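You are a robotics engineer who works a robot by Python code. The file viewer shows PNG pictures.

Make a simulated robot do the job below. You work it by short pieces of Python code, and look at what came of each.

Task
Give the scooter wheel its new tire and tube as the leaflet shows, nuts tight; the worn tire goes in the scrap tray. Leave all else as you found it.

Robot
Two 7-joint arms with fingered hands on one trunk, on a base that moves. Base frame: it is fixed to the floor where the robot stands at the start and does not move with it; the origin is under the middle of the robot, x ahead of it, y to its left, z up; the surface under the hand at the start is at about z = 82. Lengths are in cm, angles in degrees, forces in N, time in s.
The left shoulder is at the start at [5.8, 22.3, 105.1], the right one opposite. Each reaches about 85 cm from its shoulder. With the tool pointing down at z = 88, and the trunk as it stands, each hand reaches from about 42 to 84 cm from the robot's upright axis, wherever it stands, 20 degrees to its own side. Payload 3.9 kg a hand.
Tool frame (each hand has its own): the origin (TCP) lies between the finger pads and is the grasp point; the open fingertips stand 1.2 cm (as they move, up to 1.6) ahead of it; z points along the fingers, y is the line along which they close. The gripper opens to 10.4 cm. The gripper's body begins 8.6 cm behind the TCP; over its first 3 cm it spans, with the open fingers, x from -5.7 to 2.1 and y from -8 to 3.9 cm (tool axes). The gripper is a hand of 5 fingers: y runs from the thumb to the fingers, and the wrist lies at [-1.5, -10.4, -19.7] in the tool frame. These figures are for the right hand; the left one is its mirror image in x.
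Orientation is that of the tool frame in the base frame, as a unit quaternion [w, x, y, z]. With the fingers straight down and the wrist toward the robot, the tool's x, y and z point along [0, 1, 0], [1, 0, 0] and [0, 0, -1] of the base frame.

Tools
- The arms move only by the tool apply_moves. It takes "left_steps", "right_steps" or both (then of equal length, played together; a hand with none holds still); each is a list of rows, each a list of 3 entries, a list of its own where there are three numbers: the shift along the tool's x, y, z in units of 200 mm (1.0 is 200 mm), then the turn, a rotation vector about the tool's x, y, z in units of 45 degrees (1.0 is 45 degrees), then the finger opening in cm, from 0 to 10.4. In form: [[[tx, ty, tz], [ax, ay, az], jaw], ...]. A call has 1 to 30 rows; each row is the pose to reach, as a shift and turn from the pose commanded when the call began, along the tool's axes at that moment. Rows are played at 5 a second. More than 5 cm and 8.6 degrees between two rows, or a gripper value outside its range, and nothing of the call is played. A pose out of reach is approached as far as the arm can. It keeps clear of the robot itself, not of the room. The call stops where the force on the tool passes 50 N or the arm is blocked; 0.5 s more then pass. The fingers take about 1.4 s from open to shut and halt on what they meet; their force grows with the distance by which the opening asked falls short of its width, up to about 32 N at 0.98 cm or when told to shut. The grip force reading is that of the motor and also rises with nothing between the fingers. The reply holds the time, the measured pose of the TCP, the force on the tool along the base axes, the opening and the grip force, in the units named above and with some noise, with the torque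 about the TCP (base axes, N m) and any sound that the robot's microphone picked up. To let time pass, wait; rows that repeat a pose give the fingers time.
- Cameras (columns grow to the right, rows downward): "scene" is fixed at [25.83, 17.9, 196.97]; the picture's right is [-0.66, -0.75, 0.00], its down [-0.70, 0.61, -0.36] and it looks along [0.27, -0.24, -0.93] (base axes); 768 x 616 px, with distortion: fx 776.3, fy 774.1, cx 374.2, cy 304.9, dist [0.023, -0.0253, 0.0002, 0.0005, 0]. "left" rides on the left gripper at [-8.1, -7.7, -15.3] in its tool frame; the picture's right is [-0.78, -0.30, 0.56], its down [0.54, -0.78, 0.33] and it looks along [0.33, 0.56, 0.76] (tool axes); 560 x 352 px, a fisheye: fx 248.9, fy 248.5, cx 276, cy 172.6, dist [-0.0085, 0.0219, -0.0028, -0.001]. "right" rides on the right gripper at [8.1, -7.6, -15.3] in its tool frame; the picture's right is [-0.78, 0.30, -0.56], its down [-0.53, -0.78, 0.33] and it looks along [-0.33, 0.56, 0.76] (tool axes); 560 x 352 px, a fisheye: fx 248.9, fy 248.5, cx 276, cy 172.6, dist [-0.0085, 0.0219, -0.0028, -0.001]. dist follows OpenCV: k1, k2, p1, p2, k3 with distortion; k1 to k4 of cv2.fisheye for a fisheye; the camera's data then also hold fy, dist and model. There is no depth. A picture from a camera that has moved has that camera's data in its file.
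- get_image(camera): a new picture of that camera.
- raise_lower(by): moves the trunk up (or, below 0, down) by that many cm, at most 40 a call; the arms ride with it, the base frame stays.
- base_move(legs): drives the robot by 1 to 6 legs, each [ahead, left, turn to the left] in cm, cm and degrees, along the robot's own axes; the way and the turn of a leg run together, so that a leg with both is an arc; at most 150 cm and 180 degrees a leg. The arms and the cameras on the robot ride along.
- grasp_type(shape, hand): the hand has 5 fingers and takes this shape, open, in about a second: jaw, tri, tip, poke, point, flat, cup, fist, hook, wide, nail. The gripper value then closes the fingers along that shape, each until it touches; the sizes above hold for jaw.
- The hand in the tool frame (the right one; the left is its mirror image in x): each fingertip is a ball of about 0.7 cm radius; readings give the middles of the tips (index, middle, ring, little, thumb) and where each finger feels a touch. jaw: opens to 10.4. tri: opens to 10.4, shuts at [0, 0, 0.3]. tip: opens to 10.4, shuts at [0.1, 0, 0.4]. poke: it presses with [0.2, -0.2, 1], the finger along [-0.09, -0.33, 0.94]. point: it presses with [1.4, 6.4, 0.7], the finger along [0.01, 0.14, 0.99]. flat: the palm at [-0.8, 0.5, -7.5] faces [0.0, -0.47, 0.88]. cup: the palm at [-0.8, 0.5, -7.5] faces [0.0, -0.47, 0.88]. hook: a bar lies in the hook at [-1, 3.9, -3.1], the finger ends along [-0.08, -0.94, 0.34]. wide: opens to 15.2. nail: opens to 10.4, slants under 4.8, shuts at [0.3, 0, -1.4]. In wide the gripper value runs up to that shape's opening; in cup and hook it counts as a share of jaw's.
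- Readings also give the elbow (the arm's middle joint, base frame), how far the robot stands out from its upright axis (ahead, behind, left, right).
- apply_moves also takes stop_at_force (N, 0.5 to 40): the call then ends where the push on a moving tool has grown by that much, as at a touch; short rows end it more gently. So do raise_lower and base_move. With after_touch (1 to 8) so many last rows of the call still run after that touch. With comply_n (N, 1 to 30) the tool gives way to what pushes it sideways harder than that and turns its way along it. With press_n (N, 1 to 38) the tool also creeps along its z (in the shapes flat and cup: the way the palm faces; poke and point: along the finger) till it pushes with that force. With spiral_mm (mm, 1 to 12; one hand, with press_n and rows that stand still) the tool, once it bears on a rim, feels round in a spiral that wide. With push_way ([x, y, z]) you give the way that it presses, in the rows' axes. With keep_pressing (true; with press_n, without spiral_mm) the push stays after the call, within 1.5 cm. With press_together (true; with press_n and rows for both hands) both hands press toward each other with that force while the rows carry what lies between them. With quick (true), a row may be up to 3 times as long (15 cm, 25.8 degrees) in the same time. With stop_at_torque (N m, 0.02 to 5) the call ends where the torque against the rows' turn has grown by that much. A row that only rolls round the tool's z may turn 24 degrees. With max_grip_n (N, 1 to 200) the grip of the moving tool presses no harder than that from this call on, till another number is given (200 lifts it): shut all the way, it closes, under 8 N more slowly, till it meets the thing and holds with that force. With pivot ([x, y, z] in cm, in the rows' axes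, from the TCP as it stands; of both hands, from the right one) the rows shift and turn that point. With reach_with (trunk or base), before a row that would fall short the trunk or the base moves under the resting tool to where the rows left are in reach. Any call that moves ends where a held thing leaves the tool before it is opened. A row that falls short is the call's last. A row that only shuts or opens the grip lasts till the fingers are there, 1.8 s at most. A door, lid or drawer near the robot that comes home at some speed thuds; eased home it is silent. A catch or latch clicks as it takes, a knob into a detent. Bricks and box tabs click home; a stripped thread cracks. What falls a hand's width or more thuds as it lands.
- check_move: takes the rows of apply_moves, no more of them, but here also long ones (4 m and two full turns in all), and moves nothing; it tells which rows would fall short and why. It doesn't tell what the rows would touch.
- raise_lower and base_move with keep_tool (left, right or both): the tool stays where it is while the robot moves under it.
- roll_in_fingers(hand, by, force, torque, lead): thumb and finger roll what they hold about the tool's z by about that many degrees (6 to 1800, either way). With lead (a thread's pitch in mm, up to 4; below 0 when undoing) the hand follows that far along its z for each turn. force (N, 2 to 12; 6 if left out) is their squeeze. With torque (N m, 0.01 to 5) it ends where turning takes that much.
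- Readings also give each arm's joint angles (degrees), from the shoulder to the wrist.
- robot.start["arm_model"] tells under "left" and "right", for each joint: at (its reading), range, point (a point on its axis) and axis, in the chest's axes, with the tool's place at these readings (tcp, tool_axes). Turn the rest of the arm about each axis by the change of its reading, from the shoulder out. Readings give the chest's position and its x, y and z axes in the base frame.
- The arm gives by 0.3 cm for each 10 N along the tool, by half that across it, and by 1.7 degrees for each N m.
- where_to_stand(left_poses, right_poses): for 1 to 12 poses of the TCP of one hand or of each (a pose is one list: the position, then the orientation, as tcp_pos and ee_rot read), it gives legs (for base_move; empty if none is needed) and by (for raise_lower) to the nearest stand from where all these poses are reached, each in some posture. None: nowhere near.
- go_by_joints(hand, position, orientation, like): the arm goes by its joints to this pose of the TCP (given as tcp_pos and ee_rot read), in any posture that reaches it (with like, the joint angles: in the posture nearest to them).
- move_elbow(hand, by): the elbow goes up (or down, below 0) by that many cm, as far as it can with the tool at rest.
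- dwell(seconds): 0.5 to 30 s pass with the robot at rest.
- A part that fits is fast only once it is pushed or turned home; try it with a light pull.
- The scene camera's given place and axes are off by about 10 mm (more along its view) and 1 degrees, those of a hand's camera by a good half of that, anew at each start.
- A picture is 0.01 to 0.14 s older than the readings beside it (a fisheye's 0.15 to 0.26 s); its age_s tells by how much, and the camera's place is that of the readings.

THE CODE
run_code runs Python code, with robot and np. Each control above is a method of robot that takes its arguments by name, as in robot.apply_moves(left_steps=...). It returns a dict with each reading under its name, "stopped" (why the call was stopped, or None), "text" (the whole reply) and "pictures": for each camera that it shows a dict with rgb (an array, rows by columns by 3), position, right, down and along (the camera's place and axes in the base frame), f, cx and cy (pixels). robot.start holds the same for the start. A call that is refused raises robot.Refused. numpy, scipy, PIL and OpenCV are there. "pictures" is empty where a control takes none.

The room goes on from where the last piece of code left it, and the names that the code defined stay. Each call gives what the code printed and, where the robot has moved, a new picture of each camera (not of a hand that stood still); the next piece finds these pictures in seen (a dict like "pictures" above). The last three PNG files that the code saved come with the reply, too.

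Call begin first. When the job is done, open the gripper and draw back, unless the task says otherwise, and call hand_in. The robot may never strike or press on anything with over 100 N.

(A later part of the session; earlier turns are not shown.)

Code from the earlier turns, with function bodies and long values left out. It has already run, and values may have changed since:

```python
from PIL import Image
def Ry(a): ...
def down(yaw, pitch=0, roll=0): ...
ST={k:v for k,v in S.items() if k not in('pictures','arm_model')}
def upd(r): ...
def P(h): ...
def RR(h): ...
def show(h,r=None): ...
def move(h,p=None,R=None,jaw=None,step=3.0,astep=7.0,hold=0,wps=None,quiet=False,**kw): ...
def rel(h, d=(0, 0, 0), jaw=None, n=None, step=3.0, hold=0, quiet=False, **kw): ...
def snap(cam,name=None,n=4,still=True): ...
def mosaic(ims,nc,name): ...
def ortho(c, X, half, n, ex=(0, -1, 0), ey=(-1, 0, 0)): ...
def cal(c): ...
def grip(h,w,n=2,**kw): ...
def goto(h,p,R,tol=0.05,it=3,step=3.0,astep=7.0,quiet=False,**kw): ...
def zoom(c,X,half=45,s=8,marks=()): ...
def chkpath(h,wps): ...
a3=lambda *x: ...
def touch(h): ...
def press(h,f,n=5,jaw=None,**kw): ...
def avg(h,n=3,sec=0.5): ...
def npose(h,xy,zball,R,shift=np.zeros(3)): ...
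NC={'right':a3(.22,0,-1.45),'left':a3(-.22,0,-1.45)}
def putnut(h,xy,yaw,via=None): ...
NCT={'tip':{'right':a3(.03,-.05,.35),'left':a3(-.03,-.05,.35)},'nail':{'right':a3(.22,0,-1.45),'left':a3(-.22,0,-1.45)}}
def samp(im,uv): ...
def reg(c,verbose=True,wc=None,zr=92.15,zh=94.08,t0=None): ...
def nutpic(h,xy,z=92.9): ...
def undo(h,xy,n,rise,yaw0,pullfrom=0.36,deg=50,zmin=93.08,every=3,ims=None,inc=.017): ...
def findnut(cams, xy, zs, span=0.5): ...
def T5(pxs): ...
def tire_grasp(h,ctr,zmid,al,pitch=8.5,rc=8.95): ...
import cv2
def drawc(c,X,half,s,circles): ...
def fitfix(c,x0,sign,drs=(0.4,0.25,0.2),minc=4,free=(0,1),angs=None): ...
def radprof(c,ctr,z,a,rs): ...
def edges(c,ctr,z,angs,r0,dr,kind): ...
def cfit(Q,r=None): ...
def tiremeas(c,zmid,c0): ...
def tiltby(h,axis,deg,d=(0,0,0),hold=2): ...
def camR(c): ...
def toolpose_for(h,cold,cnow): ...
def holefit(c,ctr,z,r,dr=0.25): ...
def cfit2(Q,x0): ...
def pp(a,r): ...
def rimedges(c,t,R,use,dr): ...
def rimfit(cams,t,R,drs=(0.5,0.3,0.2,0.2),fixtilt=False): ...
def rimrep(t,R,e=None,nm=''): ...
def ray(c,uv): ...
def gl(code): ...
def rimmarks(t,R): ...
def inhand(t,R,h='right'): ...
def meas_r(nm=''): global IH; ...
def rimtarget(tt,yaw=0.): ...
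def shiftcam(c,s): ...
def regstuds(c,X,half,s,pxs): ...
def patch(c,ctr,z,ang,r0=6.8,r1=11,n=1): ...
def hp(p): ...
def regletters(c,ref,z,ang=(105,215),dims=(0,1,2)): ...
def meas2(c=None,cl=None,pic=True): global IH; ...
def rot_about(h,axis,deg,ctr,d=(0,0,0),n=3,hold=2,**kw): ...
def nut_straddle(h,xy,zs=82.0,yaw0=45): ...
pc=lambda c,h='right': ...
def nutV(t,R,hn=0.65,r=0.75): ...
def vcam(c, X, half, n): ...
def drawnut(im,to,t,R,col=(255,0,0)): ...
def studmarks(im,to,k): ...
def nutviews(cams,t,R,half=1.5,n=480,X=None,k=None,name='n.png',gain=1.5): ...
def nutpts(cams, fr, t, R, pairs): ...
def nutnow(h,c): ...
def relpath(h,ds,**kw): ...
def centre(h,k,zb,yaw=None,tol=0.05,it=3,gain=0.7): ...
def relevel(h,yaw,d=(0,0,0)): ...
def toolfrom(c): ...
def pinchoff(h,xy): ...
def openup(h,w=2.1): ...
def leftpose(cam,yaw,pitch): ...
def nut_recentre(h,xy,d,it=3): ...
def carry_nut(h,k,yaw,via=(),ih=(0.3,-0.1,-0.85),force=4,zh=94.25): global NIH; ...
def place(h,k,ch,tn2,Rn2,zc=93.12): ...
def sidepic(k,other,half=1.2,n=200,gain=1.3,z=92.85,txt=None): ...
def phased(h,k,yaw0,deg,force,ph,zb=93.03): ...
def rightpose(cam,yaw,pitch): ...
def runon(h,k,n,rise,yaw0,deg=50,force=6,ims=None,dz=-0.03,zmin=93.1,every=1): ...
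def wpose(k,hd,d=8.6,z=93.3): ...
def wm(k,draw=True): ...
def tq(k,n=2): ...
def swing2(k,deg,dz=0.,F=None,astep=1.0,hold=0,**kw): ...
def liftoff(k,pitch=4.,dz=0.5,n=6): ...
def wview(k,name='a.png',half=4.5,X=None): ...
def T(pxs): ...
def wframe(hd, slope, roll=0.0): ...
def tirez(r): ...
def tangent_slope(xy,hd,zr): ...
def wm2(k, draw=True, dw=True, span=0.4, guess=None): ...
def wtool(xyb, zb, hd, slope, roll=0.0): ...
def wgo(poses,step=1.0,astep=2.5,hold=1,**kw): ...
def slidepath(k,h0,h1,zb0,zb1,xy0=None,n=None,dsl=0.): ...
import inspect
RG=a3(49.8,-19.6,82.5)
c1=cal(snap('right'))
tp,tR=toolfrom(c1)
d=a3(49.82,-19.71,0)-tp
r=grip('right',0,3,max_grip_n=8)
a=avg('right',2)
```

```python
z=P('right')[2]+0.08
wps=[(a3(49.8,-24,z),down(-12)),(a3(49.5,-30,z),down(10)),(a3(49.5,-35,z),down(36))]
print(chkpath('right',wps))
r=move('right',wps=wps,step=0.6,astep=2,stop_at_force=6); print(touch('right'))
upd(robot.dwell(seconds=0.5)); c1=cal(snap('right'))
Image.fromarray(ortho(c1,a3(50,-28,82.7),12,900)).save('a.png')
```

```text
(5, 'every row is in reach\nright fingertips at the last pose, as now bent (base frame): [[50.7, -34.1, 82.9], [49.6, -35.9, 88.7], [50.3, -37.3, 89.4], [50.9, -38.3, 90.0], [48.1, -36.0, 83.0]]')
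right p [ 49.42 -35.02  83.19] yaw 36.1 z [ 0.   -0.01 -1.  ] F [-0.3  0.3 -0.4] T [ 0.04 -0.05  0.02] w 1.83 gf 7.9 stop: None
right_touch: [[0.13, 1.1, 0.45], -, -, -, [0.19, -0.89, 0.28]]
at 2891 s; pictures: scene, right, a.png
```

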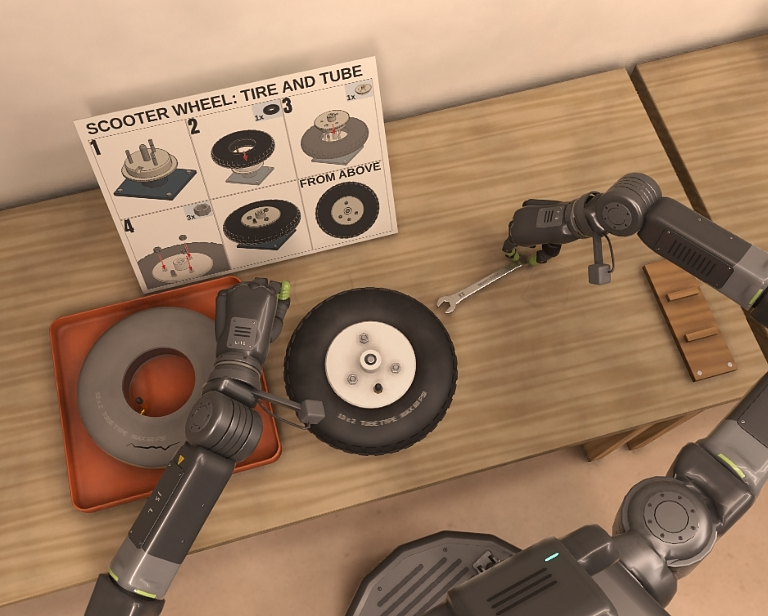

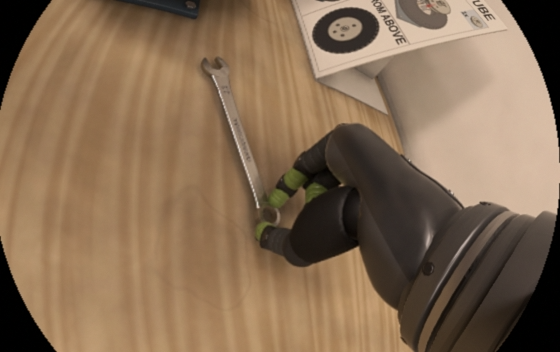

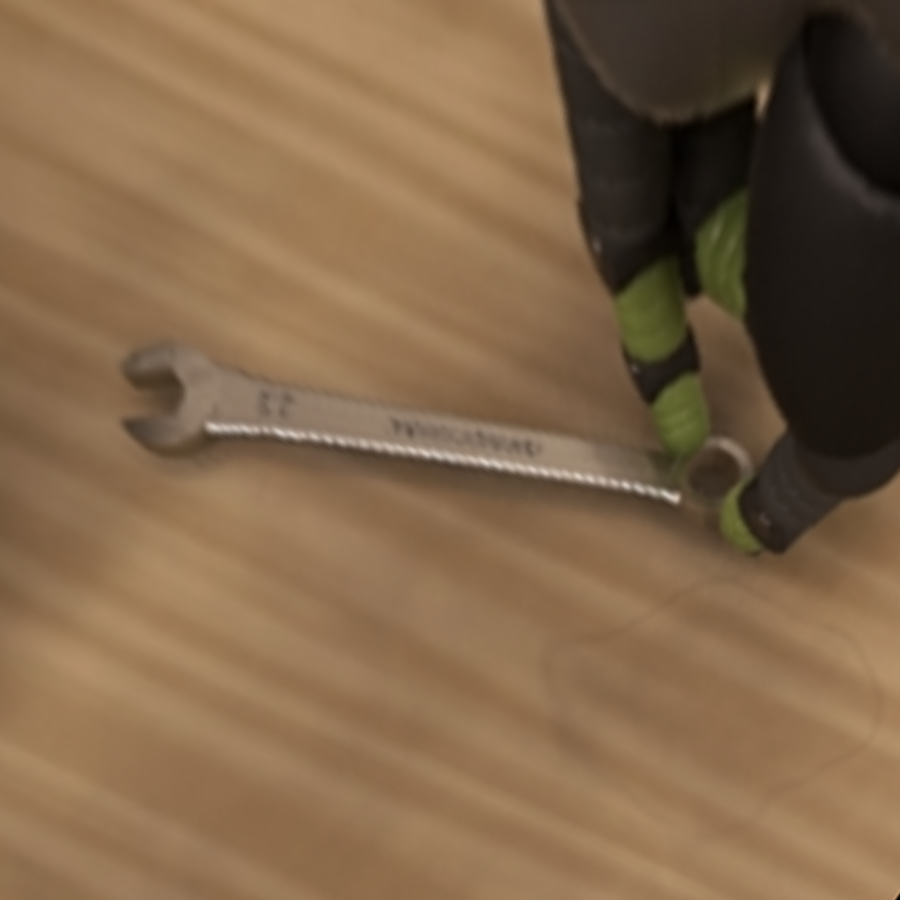

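```python
r=grip('right',3.6,2); r=rel('right',(0,0,5),n=5)
r=goto('right',(49.5,-35.1,89),down(-7.6))
c1=cal(snap('right')); TV2=[c1]
upd(robot.grasp_type(shape='tri',hand='right'))
for w in (4.0,3.0,2.0,1.6):
    grip('right',w,2); print(w,ST['right_gripper_width'],ST['right_fingertips'])
grip('right',3.6,2)
Image.fromarray(np.vstack([ortho(c1,a3(50,-28,82.7),12,1200)[400:800],np.hstack([ortho(c1,a3(49.5,-35.1,82.97),2.5,600),ortho(c1,a3(51.5,-20,82.75),2.5,600)])])).save('a.png')
print(toolfrom(c1)[0])
```

```text
right p [ 49.49 -34.96  88.23] yaw 36.0 z [-0.   -0.01 -1.  ] F [ 0.8 -0.2  0. ] T [-0.04 -0.01  0.  ] w 3.68 gf 0.0 stop: None
right p [ 49.47 -34.98  89.05] yaw -7.7 z [ 0. -0. -1.] F [-0.4  0.4 -0.2] T [ 0.06  0.01 -0.01] w 3.68 gf 0.1 stop: None
4.0 3.97 [[0.84, 2.69, 0.45], [-0.82, 2.76, 0.41], [-2.44, -0.73, -5.49], [-3.57, -0.82, -6.22], [0.0, -2.74, 0.31]]
3.0 3.18 [[0.8, 2.28, 0.4], [-0.93, 2.21, 0.32], [-2.44, -0.73, -5.49], [-3.57, -0.82, -6.22], [0.04, -2.32, 0.15]]
2.0 2.04 [[0.91, 1.64, 0.32], [-0.93, 1.67, 0.41], [-2.44, -0.73, -5.49], [-3.68, -0.74, -6.17], [0.02, -1.83, 0.28]]
1.6 1.72 [[0.89, 1.51, 0.34], [-0.74, 1.48, 0.39], [-2.44, -0.73, -5.49], [-3.54, -0.77, -6.24], [-0.03, -1.46, 0.32]]
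[ 49.4  -35.    89.18]
at 2907 s; pictures: scene, right, a.png
```

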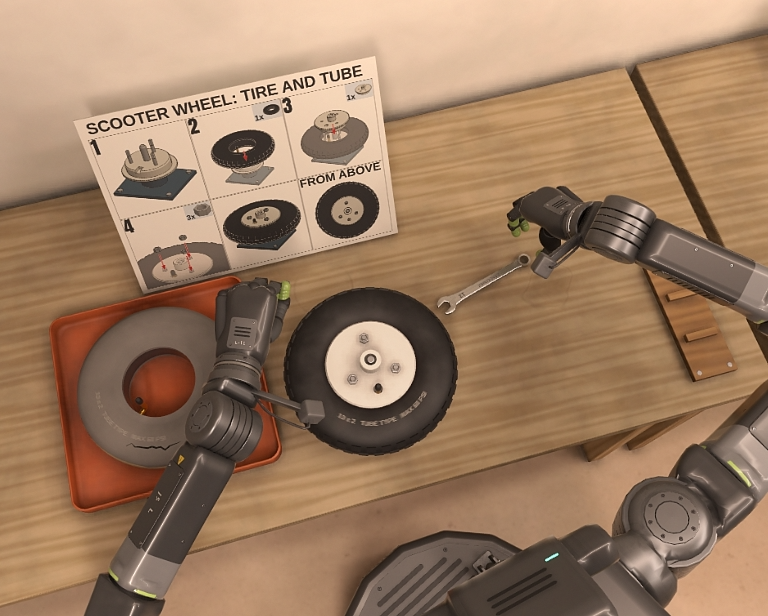

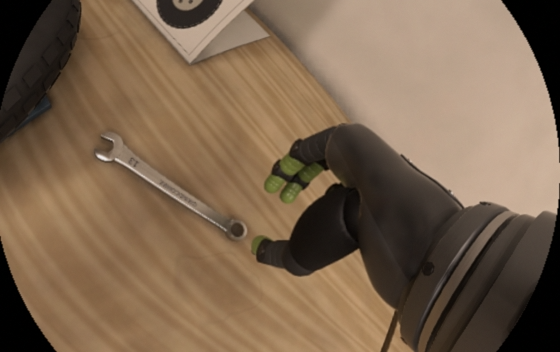

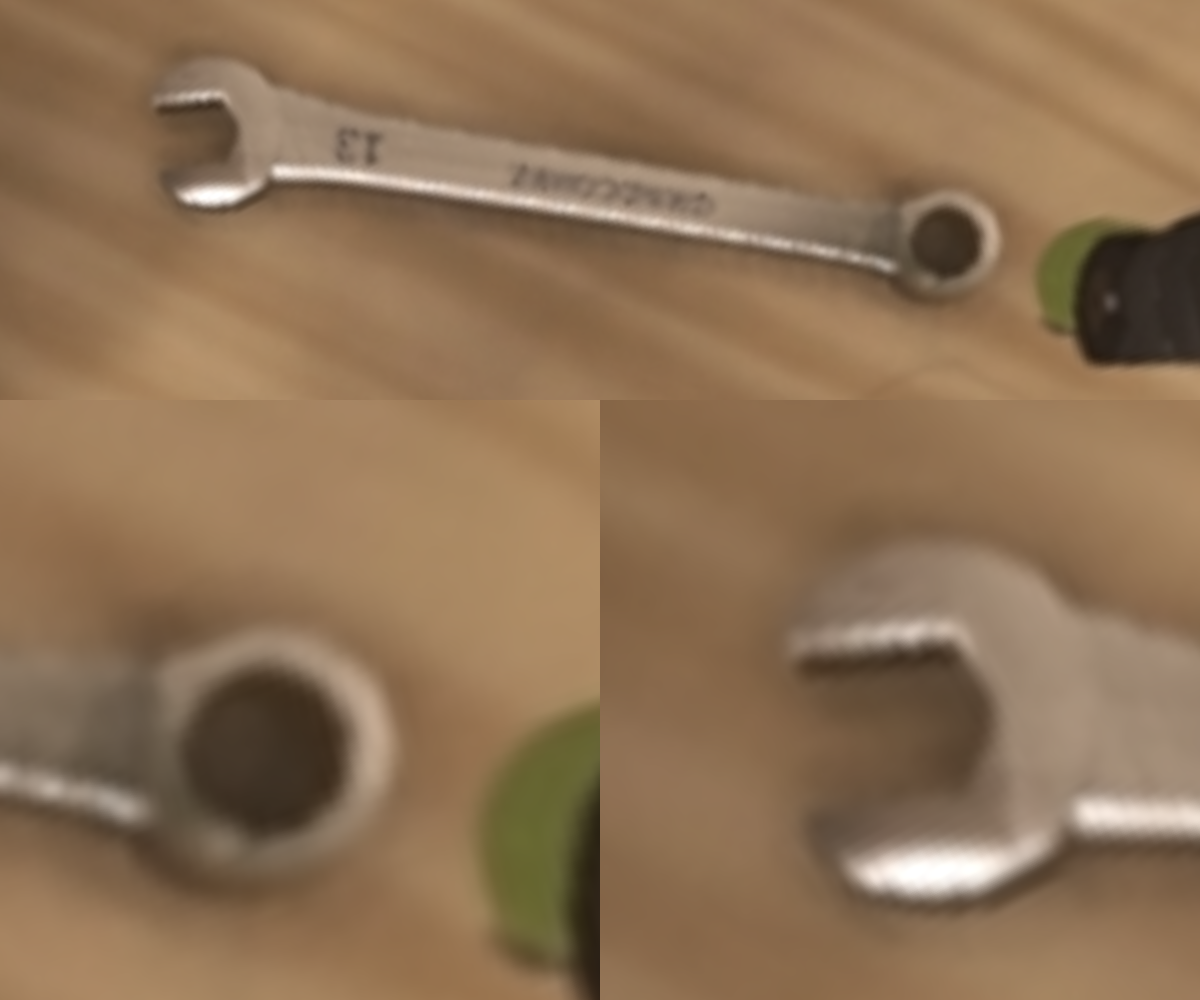

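```python
tp,tR=toolfrom(c1)
tgt=a3(49.12,-34.81,0)+np.r_[pp(-8.1,-0.1),0]
d=tgt-tp; d[2]=84.2-P('right')[2]; print(d)
r=rel('right',d,n=6,stop_at_force=3.5)
upd(robot.dwell(seconds=0.5)); c2=cal(snap('right',n=3)); print(toolfrom(c2)[0])
im1=ortho(c2,a3(49.12,-34.81,82.97),3,600)
r=rel('right',(0,0,-1.3),n=13,stop_at_force=3)
a=avg('right',1);print(a['F'],P('right'))
r=grip('right',0,3,max_grip_n=12); a=avg('right',3);show('right');print(a)
c3=cal(snap('right',n=3))
mosaic([im1,ortho(c3,a3(49.12,-34.81,82.97),3,600)],2,'a.png')
```

```text
[-0.38  0.2  -4.83]
right p [ 49.13 -34.79  84.23] yaw -7.7 z [ 0. -0. -1.] F [ 0.5 -0.3  0.6] T [ 0.02 -0.01  0.01] w 3.66 gf 0.1 stop: None
[ 48.9  -34.76  84.21]
right p [ 49.03 -34.78  83.22] yaw -7.5 z [-0.   -0.01 -1.  ] F [0.6 0.4 1.2] T [0.   0.05 0.  ] w 3.68 gf 0.0 stop: stopped in row 13 (right hand): the force on the tool changed by as much as was asked; the commanded pose now lies on the row's line, as far along as the tool got
[ 0.34 -0.38  2.64] [ 49.02 -34.8   83.27]
right p [ 49.02 -34.74  83.25] yaw -7.5 z [ 0.   -0.01 -1.  ] F [-0.1 -0.4  0.1] T [ 0.   -0.03  0.03] w 1.38 gf 11.7 stop: None
{'F': array([-0.15, -0.15,  0.91]), 'T': array([-0.01, -0.01,  0.01]), 'touch': [array([0.57, 0.83, 0.53]), array([-0.71,  0.92,  0.41]), None, None, array([-0.04, -1.01,  0.29])], 'tips': array([[ 0.89,  1.21,  0.32],
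       [-0.96,  1.29,  0.43],
       [-2.53, -0.63, -6.48],
       [-3.61, -0.55, -7.  ],
       [-0.07, -1.53,  0.26]])}
at 2917 s; pictures: scene, right, a.png
```

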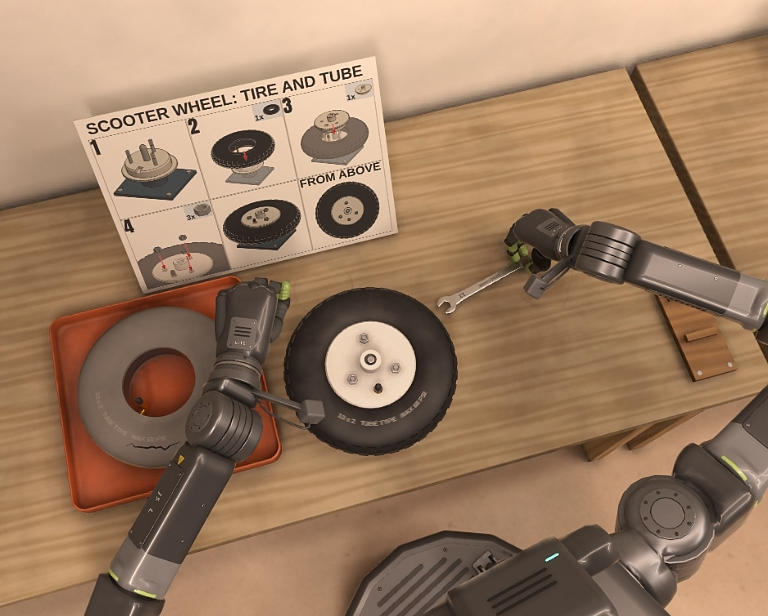

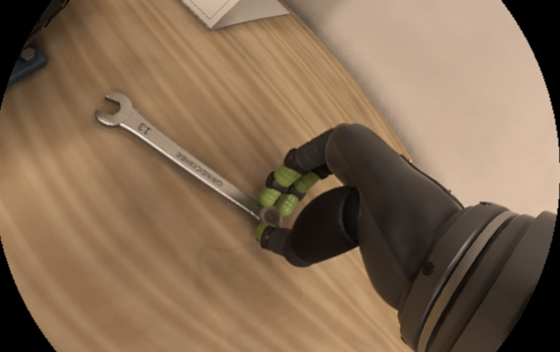

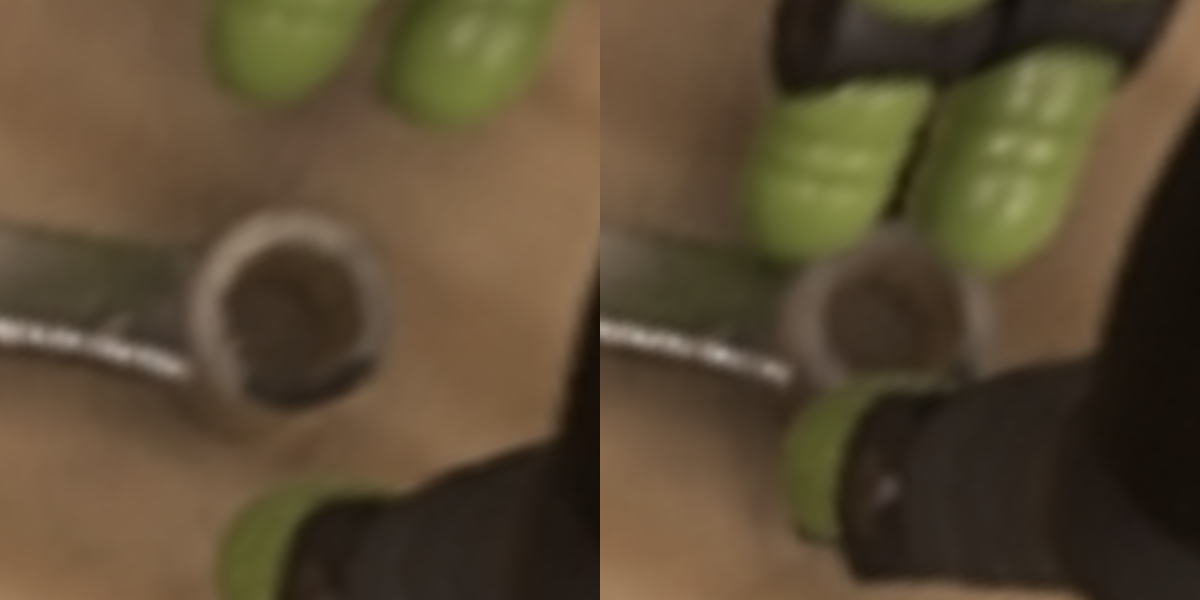

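```python
r=grip('right',2.2,2); show('right')
r=press('right',5,n=8)
r=press('right',5,n=8,jaw=0,max_grip_n=12); print(ST['right_fingertips'])
r=grip('right',0,3,max_grip_n=200); a=avg('right',2);show('right');print(a)
c3=cal(snap('right',n=3)); print(toolfrom(c3)[0])
G0=c3
```

```text
right p [ 49.02 -34.75  83.24] yaw -7.7 z [-0. -0. -1.] F [-0.2 -0.9 -0.6] T [-0.02  0.02 -0.01] w 2.15 gf 0.0 stop: None
right p [ 49.12 -34.7   83.29] yaw -7.5 z [ 0. -0. -1.] F [ 1.1 -0.6  5.9] T [-0.01  0.03 -0.01] w 1.59 gf 0.7 stop: None
right_touch: [[0.79, 1.29, 1.03], [-0.97, 1.09, 0.84], -, -, [0.28, -1.76, 0.97]]
right p [ 49.08 -34.7   83.25] yaw -7.7 z [ 0. -0. -1.] F [-1.  -0.5  4.6] T [0.04 0.07 0.01] w 1.47 gf 11.8 stop: None
right_touch: [[0.81, 0.8, 0.57], [-0.71, 0.87, 0.4], -, -, [0.06, -1.27, 0.53]]
[[0.93, 1.18, 0.3], [-0.83, 1.28, 0.49], [-2.57, -0.55, -6.52], [-3.69, -0.48, -6.97], [0.01, -1.48, 0.3]]
right p [ 49.   -34.79  82.89] yaw -7.5 z [ 0.  0. -1.] F [ 1.6 -0.2 -1.2] T [ 0.02 -0.01  0.02] w 0.0 gf 31.7 stop: None
{'F': array([ 0.07, -0.64,  3.05]), 'T': array([ 0.01, -0.03,  0.  ]), 'touch': [array([ 0.73,  0.84, -0.02]), array([-0.51, -0.36, -0.08]), None, None, array([-0.15,  0.58, -0.07])], 'tips': array([[ 0.78, -0.01,  0.14],
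       [-0.99, -0.3 , -0.08],
       [-2.51, -0.59, -6.5 ],
       [-3.69, -0.48, -6.97],
       [ 0.08,  1.19, -0.7 ]])}
[ 48.95 -34.73  82.92]
at 2925 s; pictures: scene, right
```

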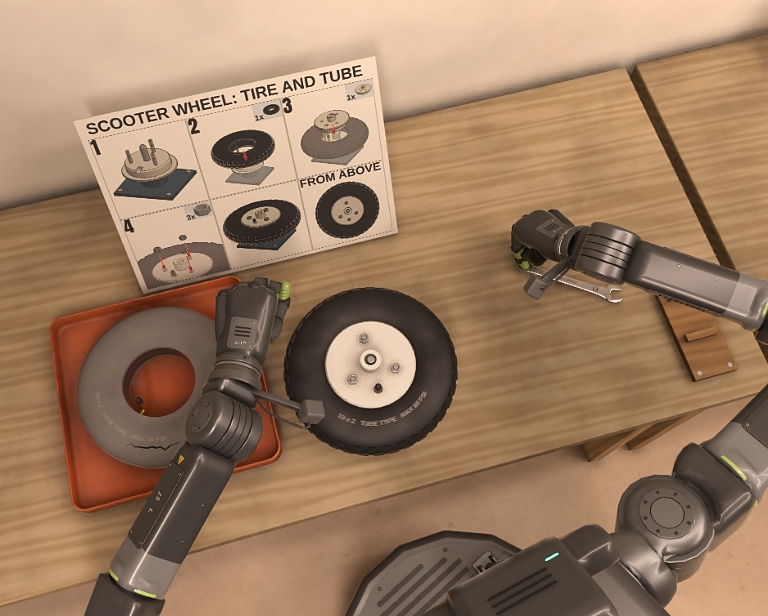

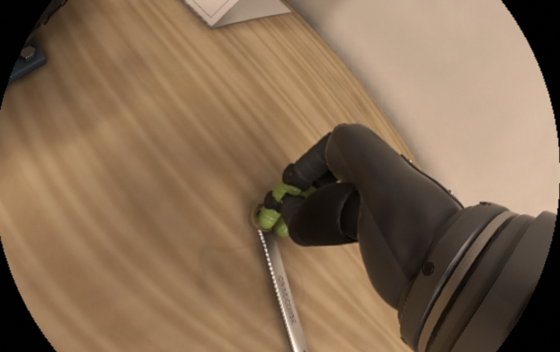

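```python
print(ST['text'][-600:])
r=rel('right',(0,0,2.0),n=6)
r=grip('right',3.6,2); r=rel('right',(0,0,5),n=4)
upd(robot.dwell(seconds=0.5)); c1=cal(snap('right')); cs=cal(snap('scene'))
mosaic([ortho(c1,a3(45,-39,82.7),12,720),ortho(cs,a3(45,-39,82.7),12,720)],2,'a.png')
```

```text
.02]
right_gripper_width: 0.0
right_gripper_force: 31.7
right_shape: tri
right_fingertips: [[0.65, -0.73, -0.05], [-1.0, -0.63, -0.24], [-2.51, -0.59, -6.5], [-3.69, -0.48, -6.97], [0.21, 1.69, -0.93]]
right_touch: [-, [-0.51, -0.36, -0.08], -, -, -]
right_joint angles: [80.0, 93.8, -79.7, 117.2, 63.7, -51.9, 41.1]
right_elbow: [10.24, -44.87, 107.0]
trunk travel left (down, up): [-18.9, 20.3]
robot x, y, heading: [5.06, 10.27, 0.0]
stands out: [63.2, 41.9, 42.2, 61.6]
chest position: [6.48, 9.99, 107.2]
chest axes: [[0.9889, 0.0009, -0.1485], [-0.0006, 1.0, 0.0017], [0.1485, -0.0016, 0.9889]]
right p [ 48.99 -34.83  82.92] yaw -7.5 z [ 0.  0. -1.] F [ 0.9 -0.7 -0.7] T [0.02 0.   0.03] w 0.0 gf 32.0 stop: stopped in row 1 (right hand): the held thing left the tool; the commanded pose is now the measured one
right p [ 49.14 -34.94  87.91] yaw -7.7 z [-0.  0. -1.] F [-0.3 -0.2  0.4] T [-0.01 -0.01 -0.02] w 3.78 gf 0.2 stop: None
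at 2930 s; pictures: scene, right, a.png
```

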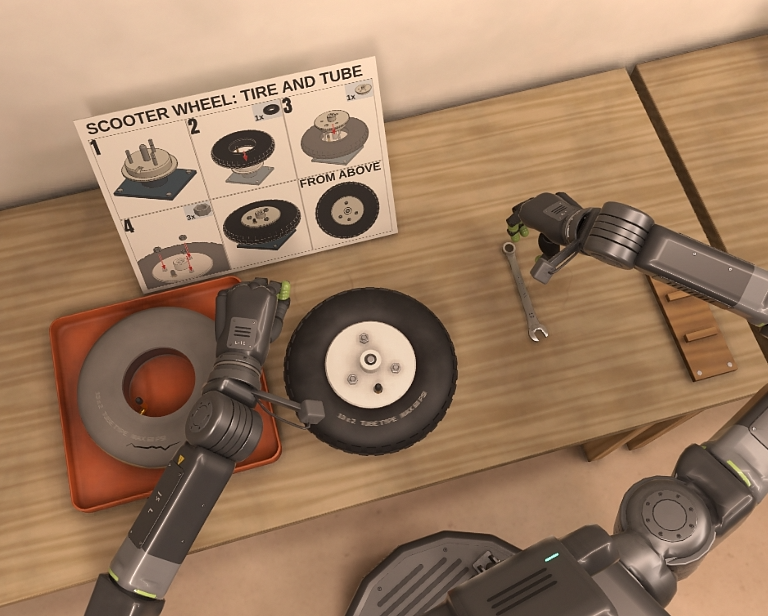

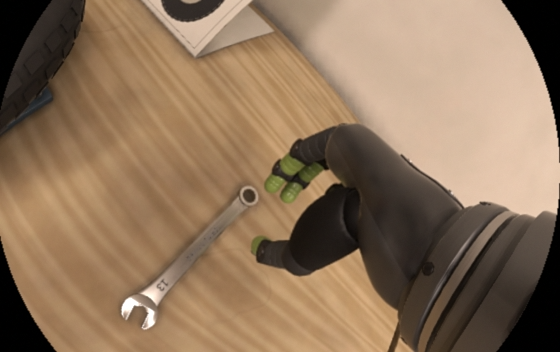

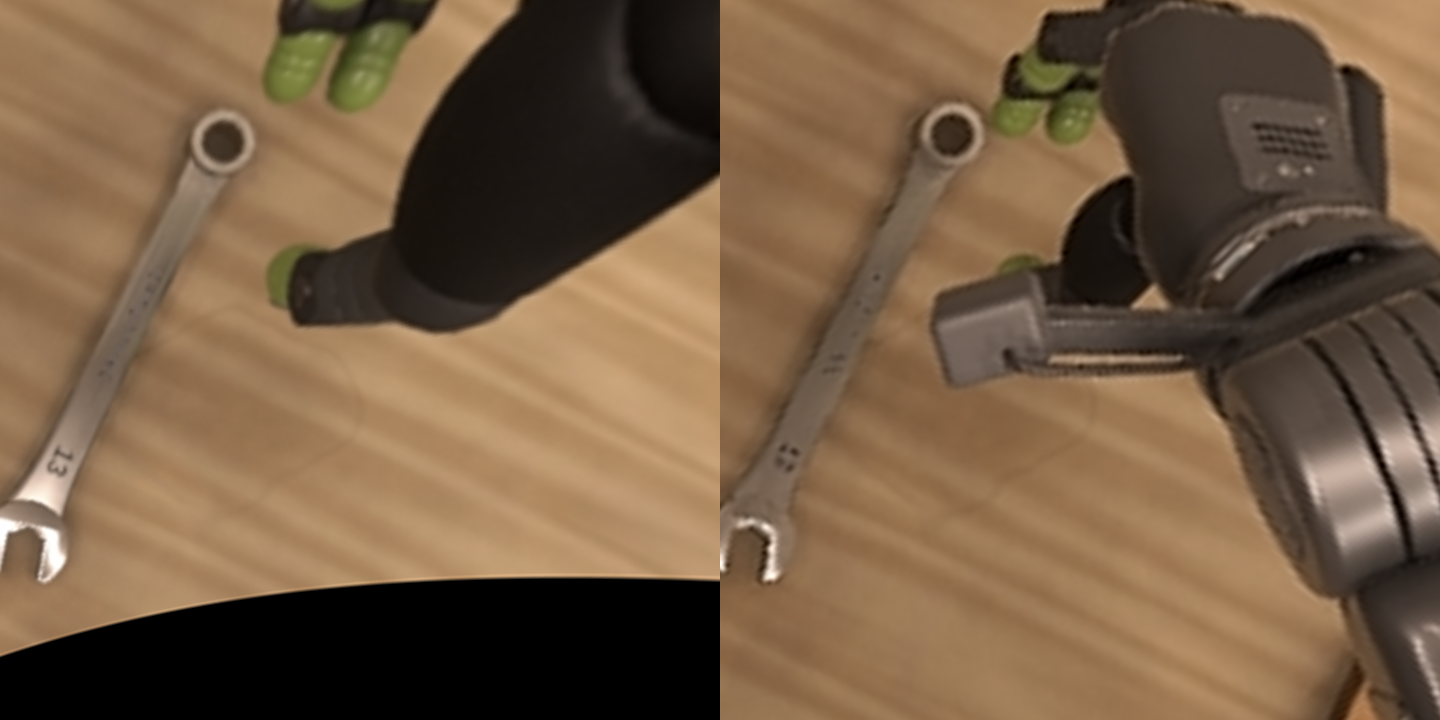

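```python
import linecache
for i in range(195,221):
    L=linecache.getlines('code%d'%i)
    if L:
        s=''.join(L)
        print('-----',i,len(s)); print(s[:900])
print([ (r_,round(float(tirez(r_)),2)) for r_ in np.arange(6.5,12.6,.5)])
```

```text
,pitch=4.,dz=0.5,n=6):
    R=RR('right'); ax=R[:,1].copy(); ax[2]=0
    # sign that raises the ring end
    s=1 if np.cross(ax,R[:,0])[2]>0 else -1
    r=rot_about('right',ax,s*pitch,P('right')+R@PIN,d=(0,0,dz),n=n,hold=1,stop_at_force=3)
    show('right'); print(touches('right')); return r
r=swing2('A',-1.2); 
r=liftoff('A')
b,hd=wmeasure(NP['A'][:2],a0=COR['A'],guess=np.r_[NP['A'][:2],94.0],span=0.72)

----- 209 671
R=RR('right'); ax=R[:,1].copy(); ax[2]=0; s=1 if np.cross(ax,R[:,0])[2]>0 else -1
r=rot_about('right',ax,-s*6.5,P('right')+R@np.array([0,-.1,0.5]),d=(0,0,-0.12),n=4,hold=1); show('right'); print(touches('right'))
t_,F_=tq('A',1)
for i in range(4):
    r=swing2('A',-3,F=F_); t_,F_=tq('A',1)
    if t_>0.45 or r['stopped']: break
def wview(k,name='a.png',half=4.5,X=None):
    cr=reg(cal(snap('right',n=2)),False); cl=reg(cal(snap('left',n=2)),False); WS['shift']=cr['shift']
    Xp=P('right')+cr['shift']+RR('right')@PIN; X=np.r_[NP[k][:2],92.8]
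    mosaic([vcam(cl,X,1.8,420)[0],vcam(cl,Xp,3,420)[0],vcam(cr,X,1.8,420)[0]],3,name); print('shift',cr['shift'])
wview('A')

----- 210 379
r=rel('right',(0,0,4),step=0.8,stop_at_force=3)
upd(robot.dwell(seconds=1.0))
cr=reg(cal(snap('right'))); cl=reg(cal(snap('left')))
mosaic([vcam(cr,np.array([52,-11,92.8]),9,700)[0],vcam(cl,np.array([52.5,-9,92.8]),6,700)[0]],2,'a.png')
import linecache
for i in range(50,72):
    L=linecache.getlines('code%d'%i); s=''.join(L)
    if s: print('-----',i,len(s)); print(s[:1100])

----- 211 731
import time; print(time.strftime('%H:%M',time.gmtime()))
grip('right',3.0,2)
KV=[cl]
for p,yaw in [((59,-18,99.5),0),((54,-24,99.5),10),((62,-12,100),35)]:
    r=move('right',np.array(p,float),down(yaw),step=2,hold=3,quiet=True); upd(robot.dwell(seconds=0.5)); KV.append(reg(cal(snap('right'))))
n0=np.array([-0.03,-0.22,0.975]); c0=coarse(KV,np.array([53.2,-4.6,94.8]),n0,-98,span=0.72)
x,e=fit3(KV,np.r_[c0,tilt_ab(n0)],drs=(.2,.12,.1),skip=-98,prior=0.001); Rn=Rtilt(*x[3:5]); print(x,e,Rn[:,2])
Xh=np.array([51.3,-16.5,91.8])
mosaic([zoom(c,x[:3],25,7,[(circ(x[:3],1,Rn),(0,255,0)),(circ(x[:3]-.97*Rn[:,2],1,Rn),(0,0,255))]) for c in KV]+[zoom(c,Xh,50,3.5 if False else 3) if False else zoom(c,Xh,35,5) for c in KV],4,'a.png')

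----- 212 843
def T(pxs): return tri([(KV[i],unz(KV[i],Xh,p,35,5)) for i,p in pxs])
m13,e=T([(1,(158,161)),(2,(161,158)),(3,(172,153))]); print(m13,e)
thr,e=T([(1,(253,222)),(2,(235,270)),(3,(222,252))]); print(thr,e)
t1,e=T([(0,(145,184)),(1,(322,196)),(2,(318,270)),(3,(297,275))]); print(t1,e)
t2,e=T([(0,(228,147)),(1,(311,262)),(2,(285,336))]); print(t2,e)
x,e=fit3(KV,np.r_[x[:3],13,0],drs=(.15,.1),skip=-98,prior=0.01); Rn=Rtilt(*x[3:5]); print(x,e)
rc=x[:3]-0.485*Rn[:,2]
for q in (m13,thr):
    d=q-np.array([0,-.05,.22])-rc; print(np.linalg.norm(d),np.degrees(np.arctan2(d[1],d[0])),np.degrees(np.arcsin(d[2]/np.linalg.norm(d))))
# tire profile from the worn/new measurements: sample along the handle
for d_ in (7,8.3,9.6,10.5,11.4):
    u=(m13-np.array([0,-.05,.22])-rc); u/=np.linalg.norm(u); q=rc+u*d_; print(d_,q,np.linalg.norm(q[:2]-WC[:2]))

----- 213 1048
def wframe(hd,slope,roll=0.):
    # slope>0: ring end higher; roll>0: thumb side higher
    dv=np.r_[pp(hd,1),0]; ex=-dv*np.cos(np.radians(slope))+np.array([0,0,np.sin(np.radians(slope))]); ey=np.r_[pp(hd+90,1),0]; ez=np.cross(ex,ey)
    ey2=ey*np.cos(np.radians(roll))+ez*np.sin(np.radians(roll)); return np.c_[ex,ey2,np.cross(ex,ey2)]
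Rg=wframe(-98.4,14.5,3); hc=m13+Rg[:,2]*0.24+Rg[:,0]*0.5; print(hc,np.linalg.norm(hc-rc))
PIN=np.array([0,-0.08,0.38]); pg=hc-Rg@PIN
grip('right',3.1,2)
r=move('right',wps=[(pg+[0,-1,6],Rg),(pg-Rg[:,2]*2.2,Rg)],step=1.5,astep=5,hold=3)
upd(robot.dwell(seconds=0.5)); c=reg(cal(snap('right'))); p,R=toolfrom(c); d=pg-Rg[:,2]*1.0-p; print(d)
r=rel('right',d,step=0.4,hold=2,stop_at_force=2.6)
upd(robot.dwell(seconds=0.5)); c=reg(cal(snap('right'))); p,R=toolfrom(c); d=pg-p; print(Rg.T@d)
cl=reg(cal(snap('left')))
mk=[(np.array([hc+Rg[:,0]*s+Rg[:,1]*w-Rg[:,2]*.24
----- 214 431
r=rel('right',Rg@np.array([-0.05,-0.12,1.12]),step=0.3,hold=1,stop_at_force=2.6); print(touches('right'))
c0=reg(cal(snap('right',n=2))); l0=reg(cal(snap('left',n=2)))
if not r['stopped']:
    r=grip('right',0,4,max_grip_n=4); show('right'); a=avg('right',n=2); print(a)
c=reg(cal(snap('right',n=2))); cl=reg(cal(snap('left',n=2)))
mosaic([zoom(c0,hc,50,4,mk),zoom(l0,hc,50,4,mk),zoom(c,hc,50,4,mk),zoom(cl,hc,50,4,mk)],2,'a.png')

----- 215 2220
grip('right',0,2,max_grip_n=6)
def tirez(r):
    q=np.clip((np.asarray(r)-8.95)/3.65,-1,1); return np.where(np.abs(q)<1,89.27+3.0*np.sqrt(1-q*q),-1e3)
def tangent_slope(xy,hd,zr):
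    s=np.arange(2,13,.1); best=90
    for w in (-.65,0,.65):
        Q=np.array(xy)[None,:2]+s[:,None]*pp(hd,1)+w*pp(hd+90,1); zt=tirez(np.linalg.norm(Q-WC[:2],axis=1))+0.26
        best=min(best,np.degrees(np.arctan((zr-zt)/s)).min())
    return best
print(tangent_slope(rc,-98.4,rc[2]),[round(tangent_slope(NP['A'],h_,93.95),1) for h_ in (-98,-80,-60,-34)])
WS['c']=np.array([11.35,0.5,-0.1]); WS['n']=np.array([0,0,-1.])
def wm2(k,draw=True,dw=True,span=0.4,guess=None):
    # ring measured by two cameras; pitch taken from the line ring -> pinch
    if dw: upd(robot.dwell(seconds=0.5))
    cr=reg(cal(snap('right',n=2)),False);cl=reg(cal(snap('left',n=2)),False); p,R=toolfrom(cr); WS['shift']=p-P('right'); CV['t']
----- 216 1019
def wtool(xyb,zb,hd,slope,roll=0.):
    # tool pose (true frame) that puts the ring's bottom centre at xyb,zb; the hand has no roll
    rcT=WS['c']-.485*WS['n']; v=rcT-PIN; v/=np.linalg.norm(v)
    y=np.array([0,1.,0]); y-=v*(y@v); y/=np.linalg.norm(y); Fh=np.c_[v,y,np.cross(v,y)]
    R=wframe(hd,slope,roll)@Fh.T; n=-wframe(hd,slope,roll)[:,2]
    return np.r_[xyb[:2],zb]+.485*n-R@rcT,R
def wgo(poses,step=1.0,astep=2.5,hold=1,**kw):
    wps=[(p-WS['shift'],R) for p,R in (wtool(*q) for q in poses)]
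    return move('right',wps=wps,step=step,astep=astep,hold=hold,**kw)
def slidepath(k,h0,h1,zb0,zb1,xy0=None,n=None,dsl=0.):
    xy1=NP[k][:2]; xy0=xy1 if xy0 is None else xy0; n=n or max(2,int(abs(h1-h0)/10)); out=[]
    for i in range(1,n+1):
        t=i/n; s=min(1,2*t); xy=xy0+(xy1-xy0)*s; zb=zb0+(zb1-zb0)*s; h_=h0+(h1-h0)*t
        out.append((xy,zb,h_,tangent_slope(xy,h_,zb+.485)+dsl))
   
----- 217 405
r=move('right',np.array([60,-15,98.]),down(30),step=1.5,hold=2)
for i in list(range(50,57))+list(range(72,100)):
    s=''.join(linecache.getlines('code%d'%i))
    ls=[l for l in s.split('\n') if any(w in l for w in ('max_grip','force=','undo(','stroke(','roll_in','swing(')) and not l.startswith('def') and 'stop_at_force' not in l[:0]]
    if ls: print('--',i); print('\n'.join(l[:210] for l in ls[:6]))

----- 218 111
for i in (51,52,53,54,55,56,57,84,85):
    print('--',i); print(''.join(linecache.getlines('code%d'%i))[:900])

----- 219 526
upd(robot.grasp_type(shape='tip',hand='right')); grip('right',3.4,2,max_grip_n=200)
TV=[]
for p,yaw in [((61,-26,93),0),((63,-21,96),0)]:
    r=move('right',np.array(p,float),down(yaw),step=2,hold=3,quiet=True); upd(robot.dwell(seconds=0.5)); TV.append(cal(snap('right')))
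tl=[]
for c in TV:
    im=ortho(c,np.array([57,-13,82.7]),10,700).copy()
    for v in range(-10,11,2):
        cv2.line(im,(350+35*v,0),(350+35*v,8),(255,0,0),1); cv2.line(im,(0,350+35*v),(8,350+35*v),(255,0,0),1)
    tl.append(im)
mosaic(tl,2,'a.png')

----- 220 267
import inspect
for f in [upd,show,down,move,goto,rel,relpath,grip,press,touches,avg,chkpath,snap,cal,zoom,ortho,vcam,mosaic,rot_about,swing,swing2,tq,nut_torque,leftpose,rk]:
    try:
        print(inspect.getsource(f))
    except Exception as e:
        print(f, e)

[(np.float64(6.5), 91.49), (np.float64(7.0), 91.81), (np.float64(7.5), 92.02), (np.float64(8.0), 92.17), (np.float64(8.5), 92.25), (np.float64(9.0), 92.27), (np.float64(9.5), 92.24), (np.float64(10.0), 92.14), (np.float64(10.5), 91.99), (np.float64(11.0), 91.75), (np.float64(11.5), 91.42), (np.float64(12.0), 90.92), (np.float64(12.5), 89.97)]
at 2930 s; pictures: none, as the robot has not moved
```

```python
print(NCT); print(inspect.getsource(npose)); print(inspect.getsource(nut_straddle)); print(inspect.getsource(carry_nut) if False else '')
upd(robot.grasp_type(shape='nail',hand='right')); grip('right',2.5,3,max_grip_n=200); print(ST['right_fingertips'])
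NC['right']=NCT['nail']['right'].copy()
COMw=np.array([44.83,-30.8]); R=down(64.1)
wps=[(npose('right',COMw,89,R),R),(npose('right',COMw,85.5,R),R)]
print(chkpath('right',wps))
r=move('right',wps=wps,step=1.5,astep=6,hold=3,stop_at_force=5); print(ST['right_joint angles'])
upd(robot.dwell(seconds=0.5)); c1=cal(snap('right')); tp,tR=toolfrom(c1); print(tp,tp+tR@NC['right'])
def wortho(c,X,hd,half=10,n=1400,h=200):
    im=ortho(c,X,half,n,ex=np.r_[pp(hd,1),0],ey=np.r_[pp(hd-90,1),0])[n//2-h:n//2+h].copy()
    s=n/(2*half)
    for u in range(-int(half),int(half)+1): cv2.line(im,(int(n/2+u*s),h-5),(int(n/2+u*s),h+5),(255,0,0),1)
    cv2.line(im,(0,h),(n,h),(255,0,0),1); cv2.line(im,(n//2,0),(n//2,2*h),(255,0,0),1)
    return im
Image.fromarray(np.vstack([wortho(c1,np.r_[COMw,82.62],154.1)])).save('a.png')
```

```text
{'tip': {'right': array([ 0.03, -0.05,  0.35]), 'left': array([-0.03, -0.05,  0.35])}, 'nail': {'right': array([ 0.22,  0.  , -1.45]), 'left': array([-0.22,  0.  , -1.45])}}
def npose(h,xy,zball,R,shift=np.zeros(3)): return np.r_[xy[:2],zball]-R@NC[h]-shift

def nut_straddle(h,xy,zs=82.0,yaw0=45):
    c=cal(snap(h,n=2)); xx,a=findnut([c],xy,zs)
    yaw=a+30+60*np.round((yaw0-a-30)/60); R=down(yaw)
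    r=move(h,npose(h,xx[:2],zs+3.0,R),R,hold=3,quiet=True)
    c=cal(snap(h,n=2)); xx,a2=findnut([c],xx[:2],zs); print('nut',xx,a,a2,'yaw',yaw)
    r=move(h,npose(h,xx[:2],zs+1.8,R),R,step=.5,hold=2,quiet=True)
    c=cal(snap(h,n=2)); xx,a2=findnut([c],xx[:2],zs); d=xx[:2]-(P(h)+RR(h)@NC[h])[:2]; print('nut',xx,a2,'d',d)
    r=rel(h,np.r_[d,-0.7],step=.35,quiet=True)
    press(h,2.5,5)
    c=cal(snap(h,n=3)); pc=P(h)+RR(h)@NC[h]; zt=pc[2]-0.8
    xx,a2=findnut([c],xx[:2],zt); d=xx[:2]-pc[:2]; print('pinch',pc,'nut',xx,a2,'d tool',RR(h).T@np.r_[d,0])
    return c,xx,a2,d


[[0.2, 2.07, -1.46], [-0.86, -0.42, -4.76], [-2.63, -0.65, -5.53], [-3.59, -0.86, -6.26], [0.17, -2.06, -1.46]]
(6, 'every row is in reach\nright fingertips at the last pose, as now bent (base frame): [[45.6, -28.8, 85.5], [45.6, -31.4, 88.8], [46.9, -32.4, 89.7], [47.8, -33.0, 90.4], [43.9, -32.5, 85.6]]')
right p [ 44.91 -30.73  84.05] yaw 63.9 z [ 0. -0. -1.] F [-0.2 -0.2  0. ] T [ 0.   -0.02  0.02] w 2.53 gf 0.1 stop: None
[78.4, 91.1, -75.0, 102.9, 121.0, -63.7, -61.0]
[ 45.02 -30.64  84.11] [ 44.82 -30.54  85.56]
at 2938 s; pictures: scene, right, a.png
```

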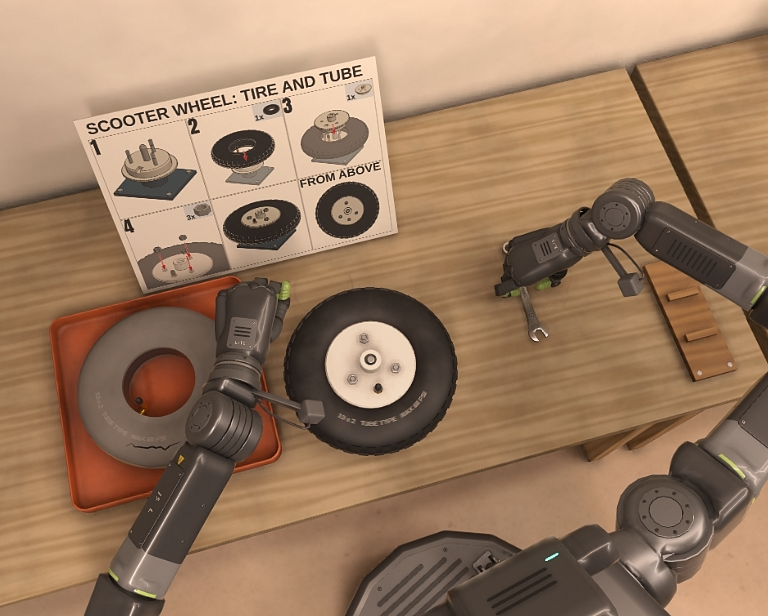

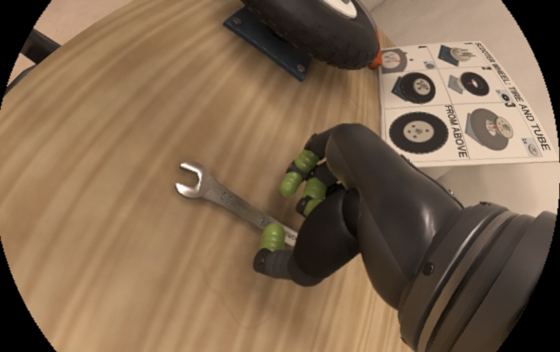

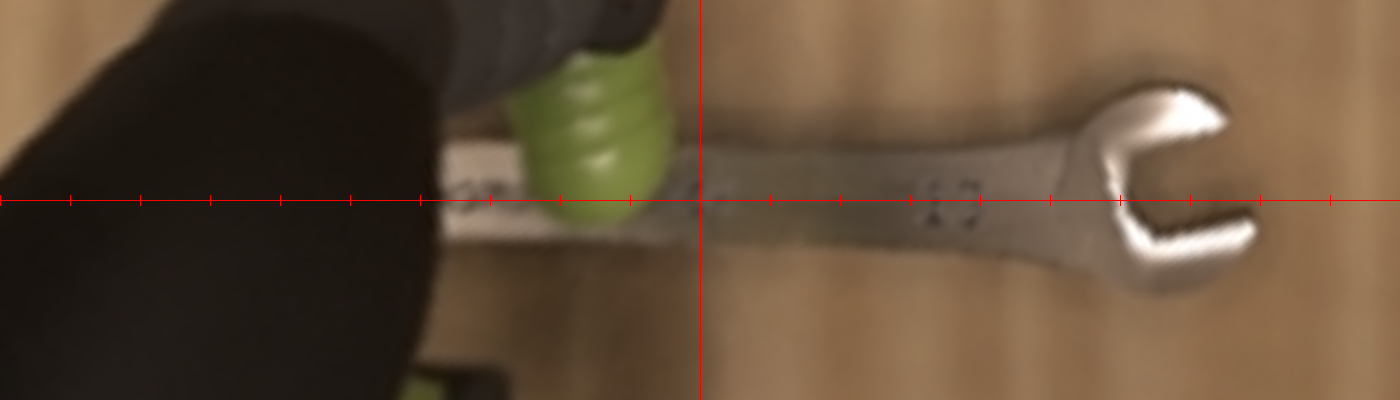

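```python
r=rel('right',np.r_[pp(64.1,-0.25),-2.4],step=.4,stop_at_force=3)
press('right',3,6); pc=P('right')+RR('right')@NC['right']; print(pc)
ca=cal(snap('right',n=2))
press('right',3,7,jaw=0,max_grip_n=5); print(ST['right_fingertips'])
cb=cal(snap('right',n=2))
r=rel('right',(0,0,1.3),step=.45,hold=2); print(touch('right'))
cc=cal(snap('right',n=2)); a=avg('right',6); print(a,ST['right_gripper_width']); cd=cal(snap('right',n=2))
def tview(c,x=3,z=-0.8,half=6,n=700,h=130):
    p,R=toolfrom(c); X=p+R@a3(x,0,z); im=ortho(c,X,half,n,ex=R[:,0],ey=R[:,1])[n//2-h:n//2+h].copy(); cv2.line(im,(0,h),(n,h),(255,0,0),1)
    for u in range(-int(half),int(half)+1): cv2.line(im,(int(n/2+u*n/2/half),h-5),(int(n/2+u*n/2/half),h+5),(255,0,0),1)
    return im
mosaic([tview(c) for c in (ca,cb,cc,cd)],2,'a.png')
```

```text
right p [ 44.83 -30.89  81.58] yaw 63.9 z [ 0.  0. -1.] F [ 0.2 -0.5 -0.4] T [ 0.02  0.   -0.01] w 2.53 gf 0.1 stop: None
right p [ 44.84 -30.82  81.38] yaw 63.9 z [ 0.  0. -1.] F [-0.2  1.2  1.8] T [0.01 0.01 0.  ] w 2.56 gf 0.2 stop: None
right_touch: [[0.63, 1.55, -0.71], -, -, -, -]
[ 44.64 -30.72  82.83]
right p [ 44.85 -30.82  81.38] yaw 63.9 z [ 0.  0. -1.] F [ 0.6 -1.2  3.4] T [ 0.04  0.04 -0.01] w 0.94 gf 4.9 stop: None
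right_touch: [[0.48, 0.84, -1.07], -, -, -, [0.32, -0.77, -1.23]]
[[0.41, 1.09, -1.41], [-0.93, -0.34, -5.55], [-2.49, -0.66, -6.25], [-3.56, -0.65, -6.78], [0.34, -1.24, -1.55]]
right p [ 44.88 -30.83  82.52] yaw 63.9 z [ 0. -0. -1.] F [ 0.1  0.2 -1. ] T [ 0.02 -0.02 -0.02] w 0.8 gf 5.1 stop: None
right_touch: [[0.33, 0.42, -1.19], -, -, -, [0.11, -0.83, -0.84]]
{'F': array([ 0.07, -0.11, -0.67]), 'T': array([0.  , 0.01, 0.01]), 'touch': [array([ 0.3 ,  0.45, -1.11]), None, None, None, array([ 0.  , -0.79, -0.71])], 'tips': array([[ 0.29,  0.93, -1.38],
       [-0.95, -0.27, -5.67],
       [-2.48, -0.46, -6.46],
       [-3.68, -0.71, -6.99],
       [ 0.34, -1.24, -1.55]])} 0.7
at 2948 s; pictures: scene, right, a.png
```

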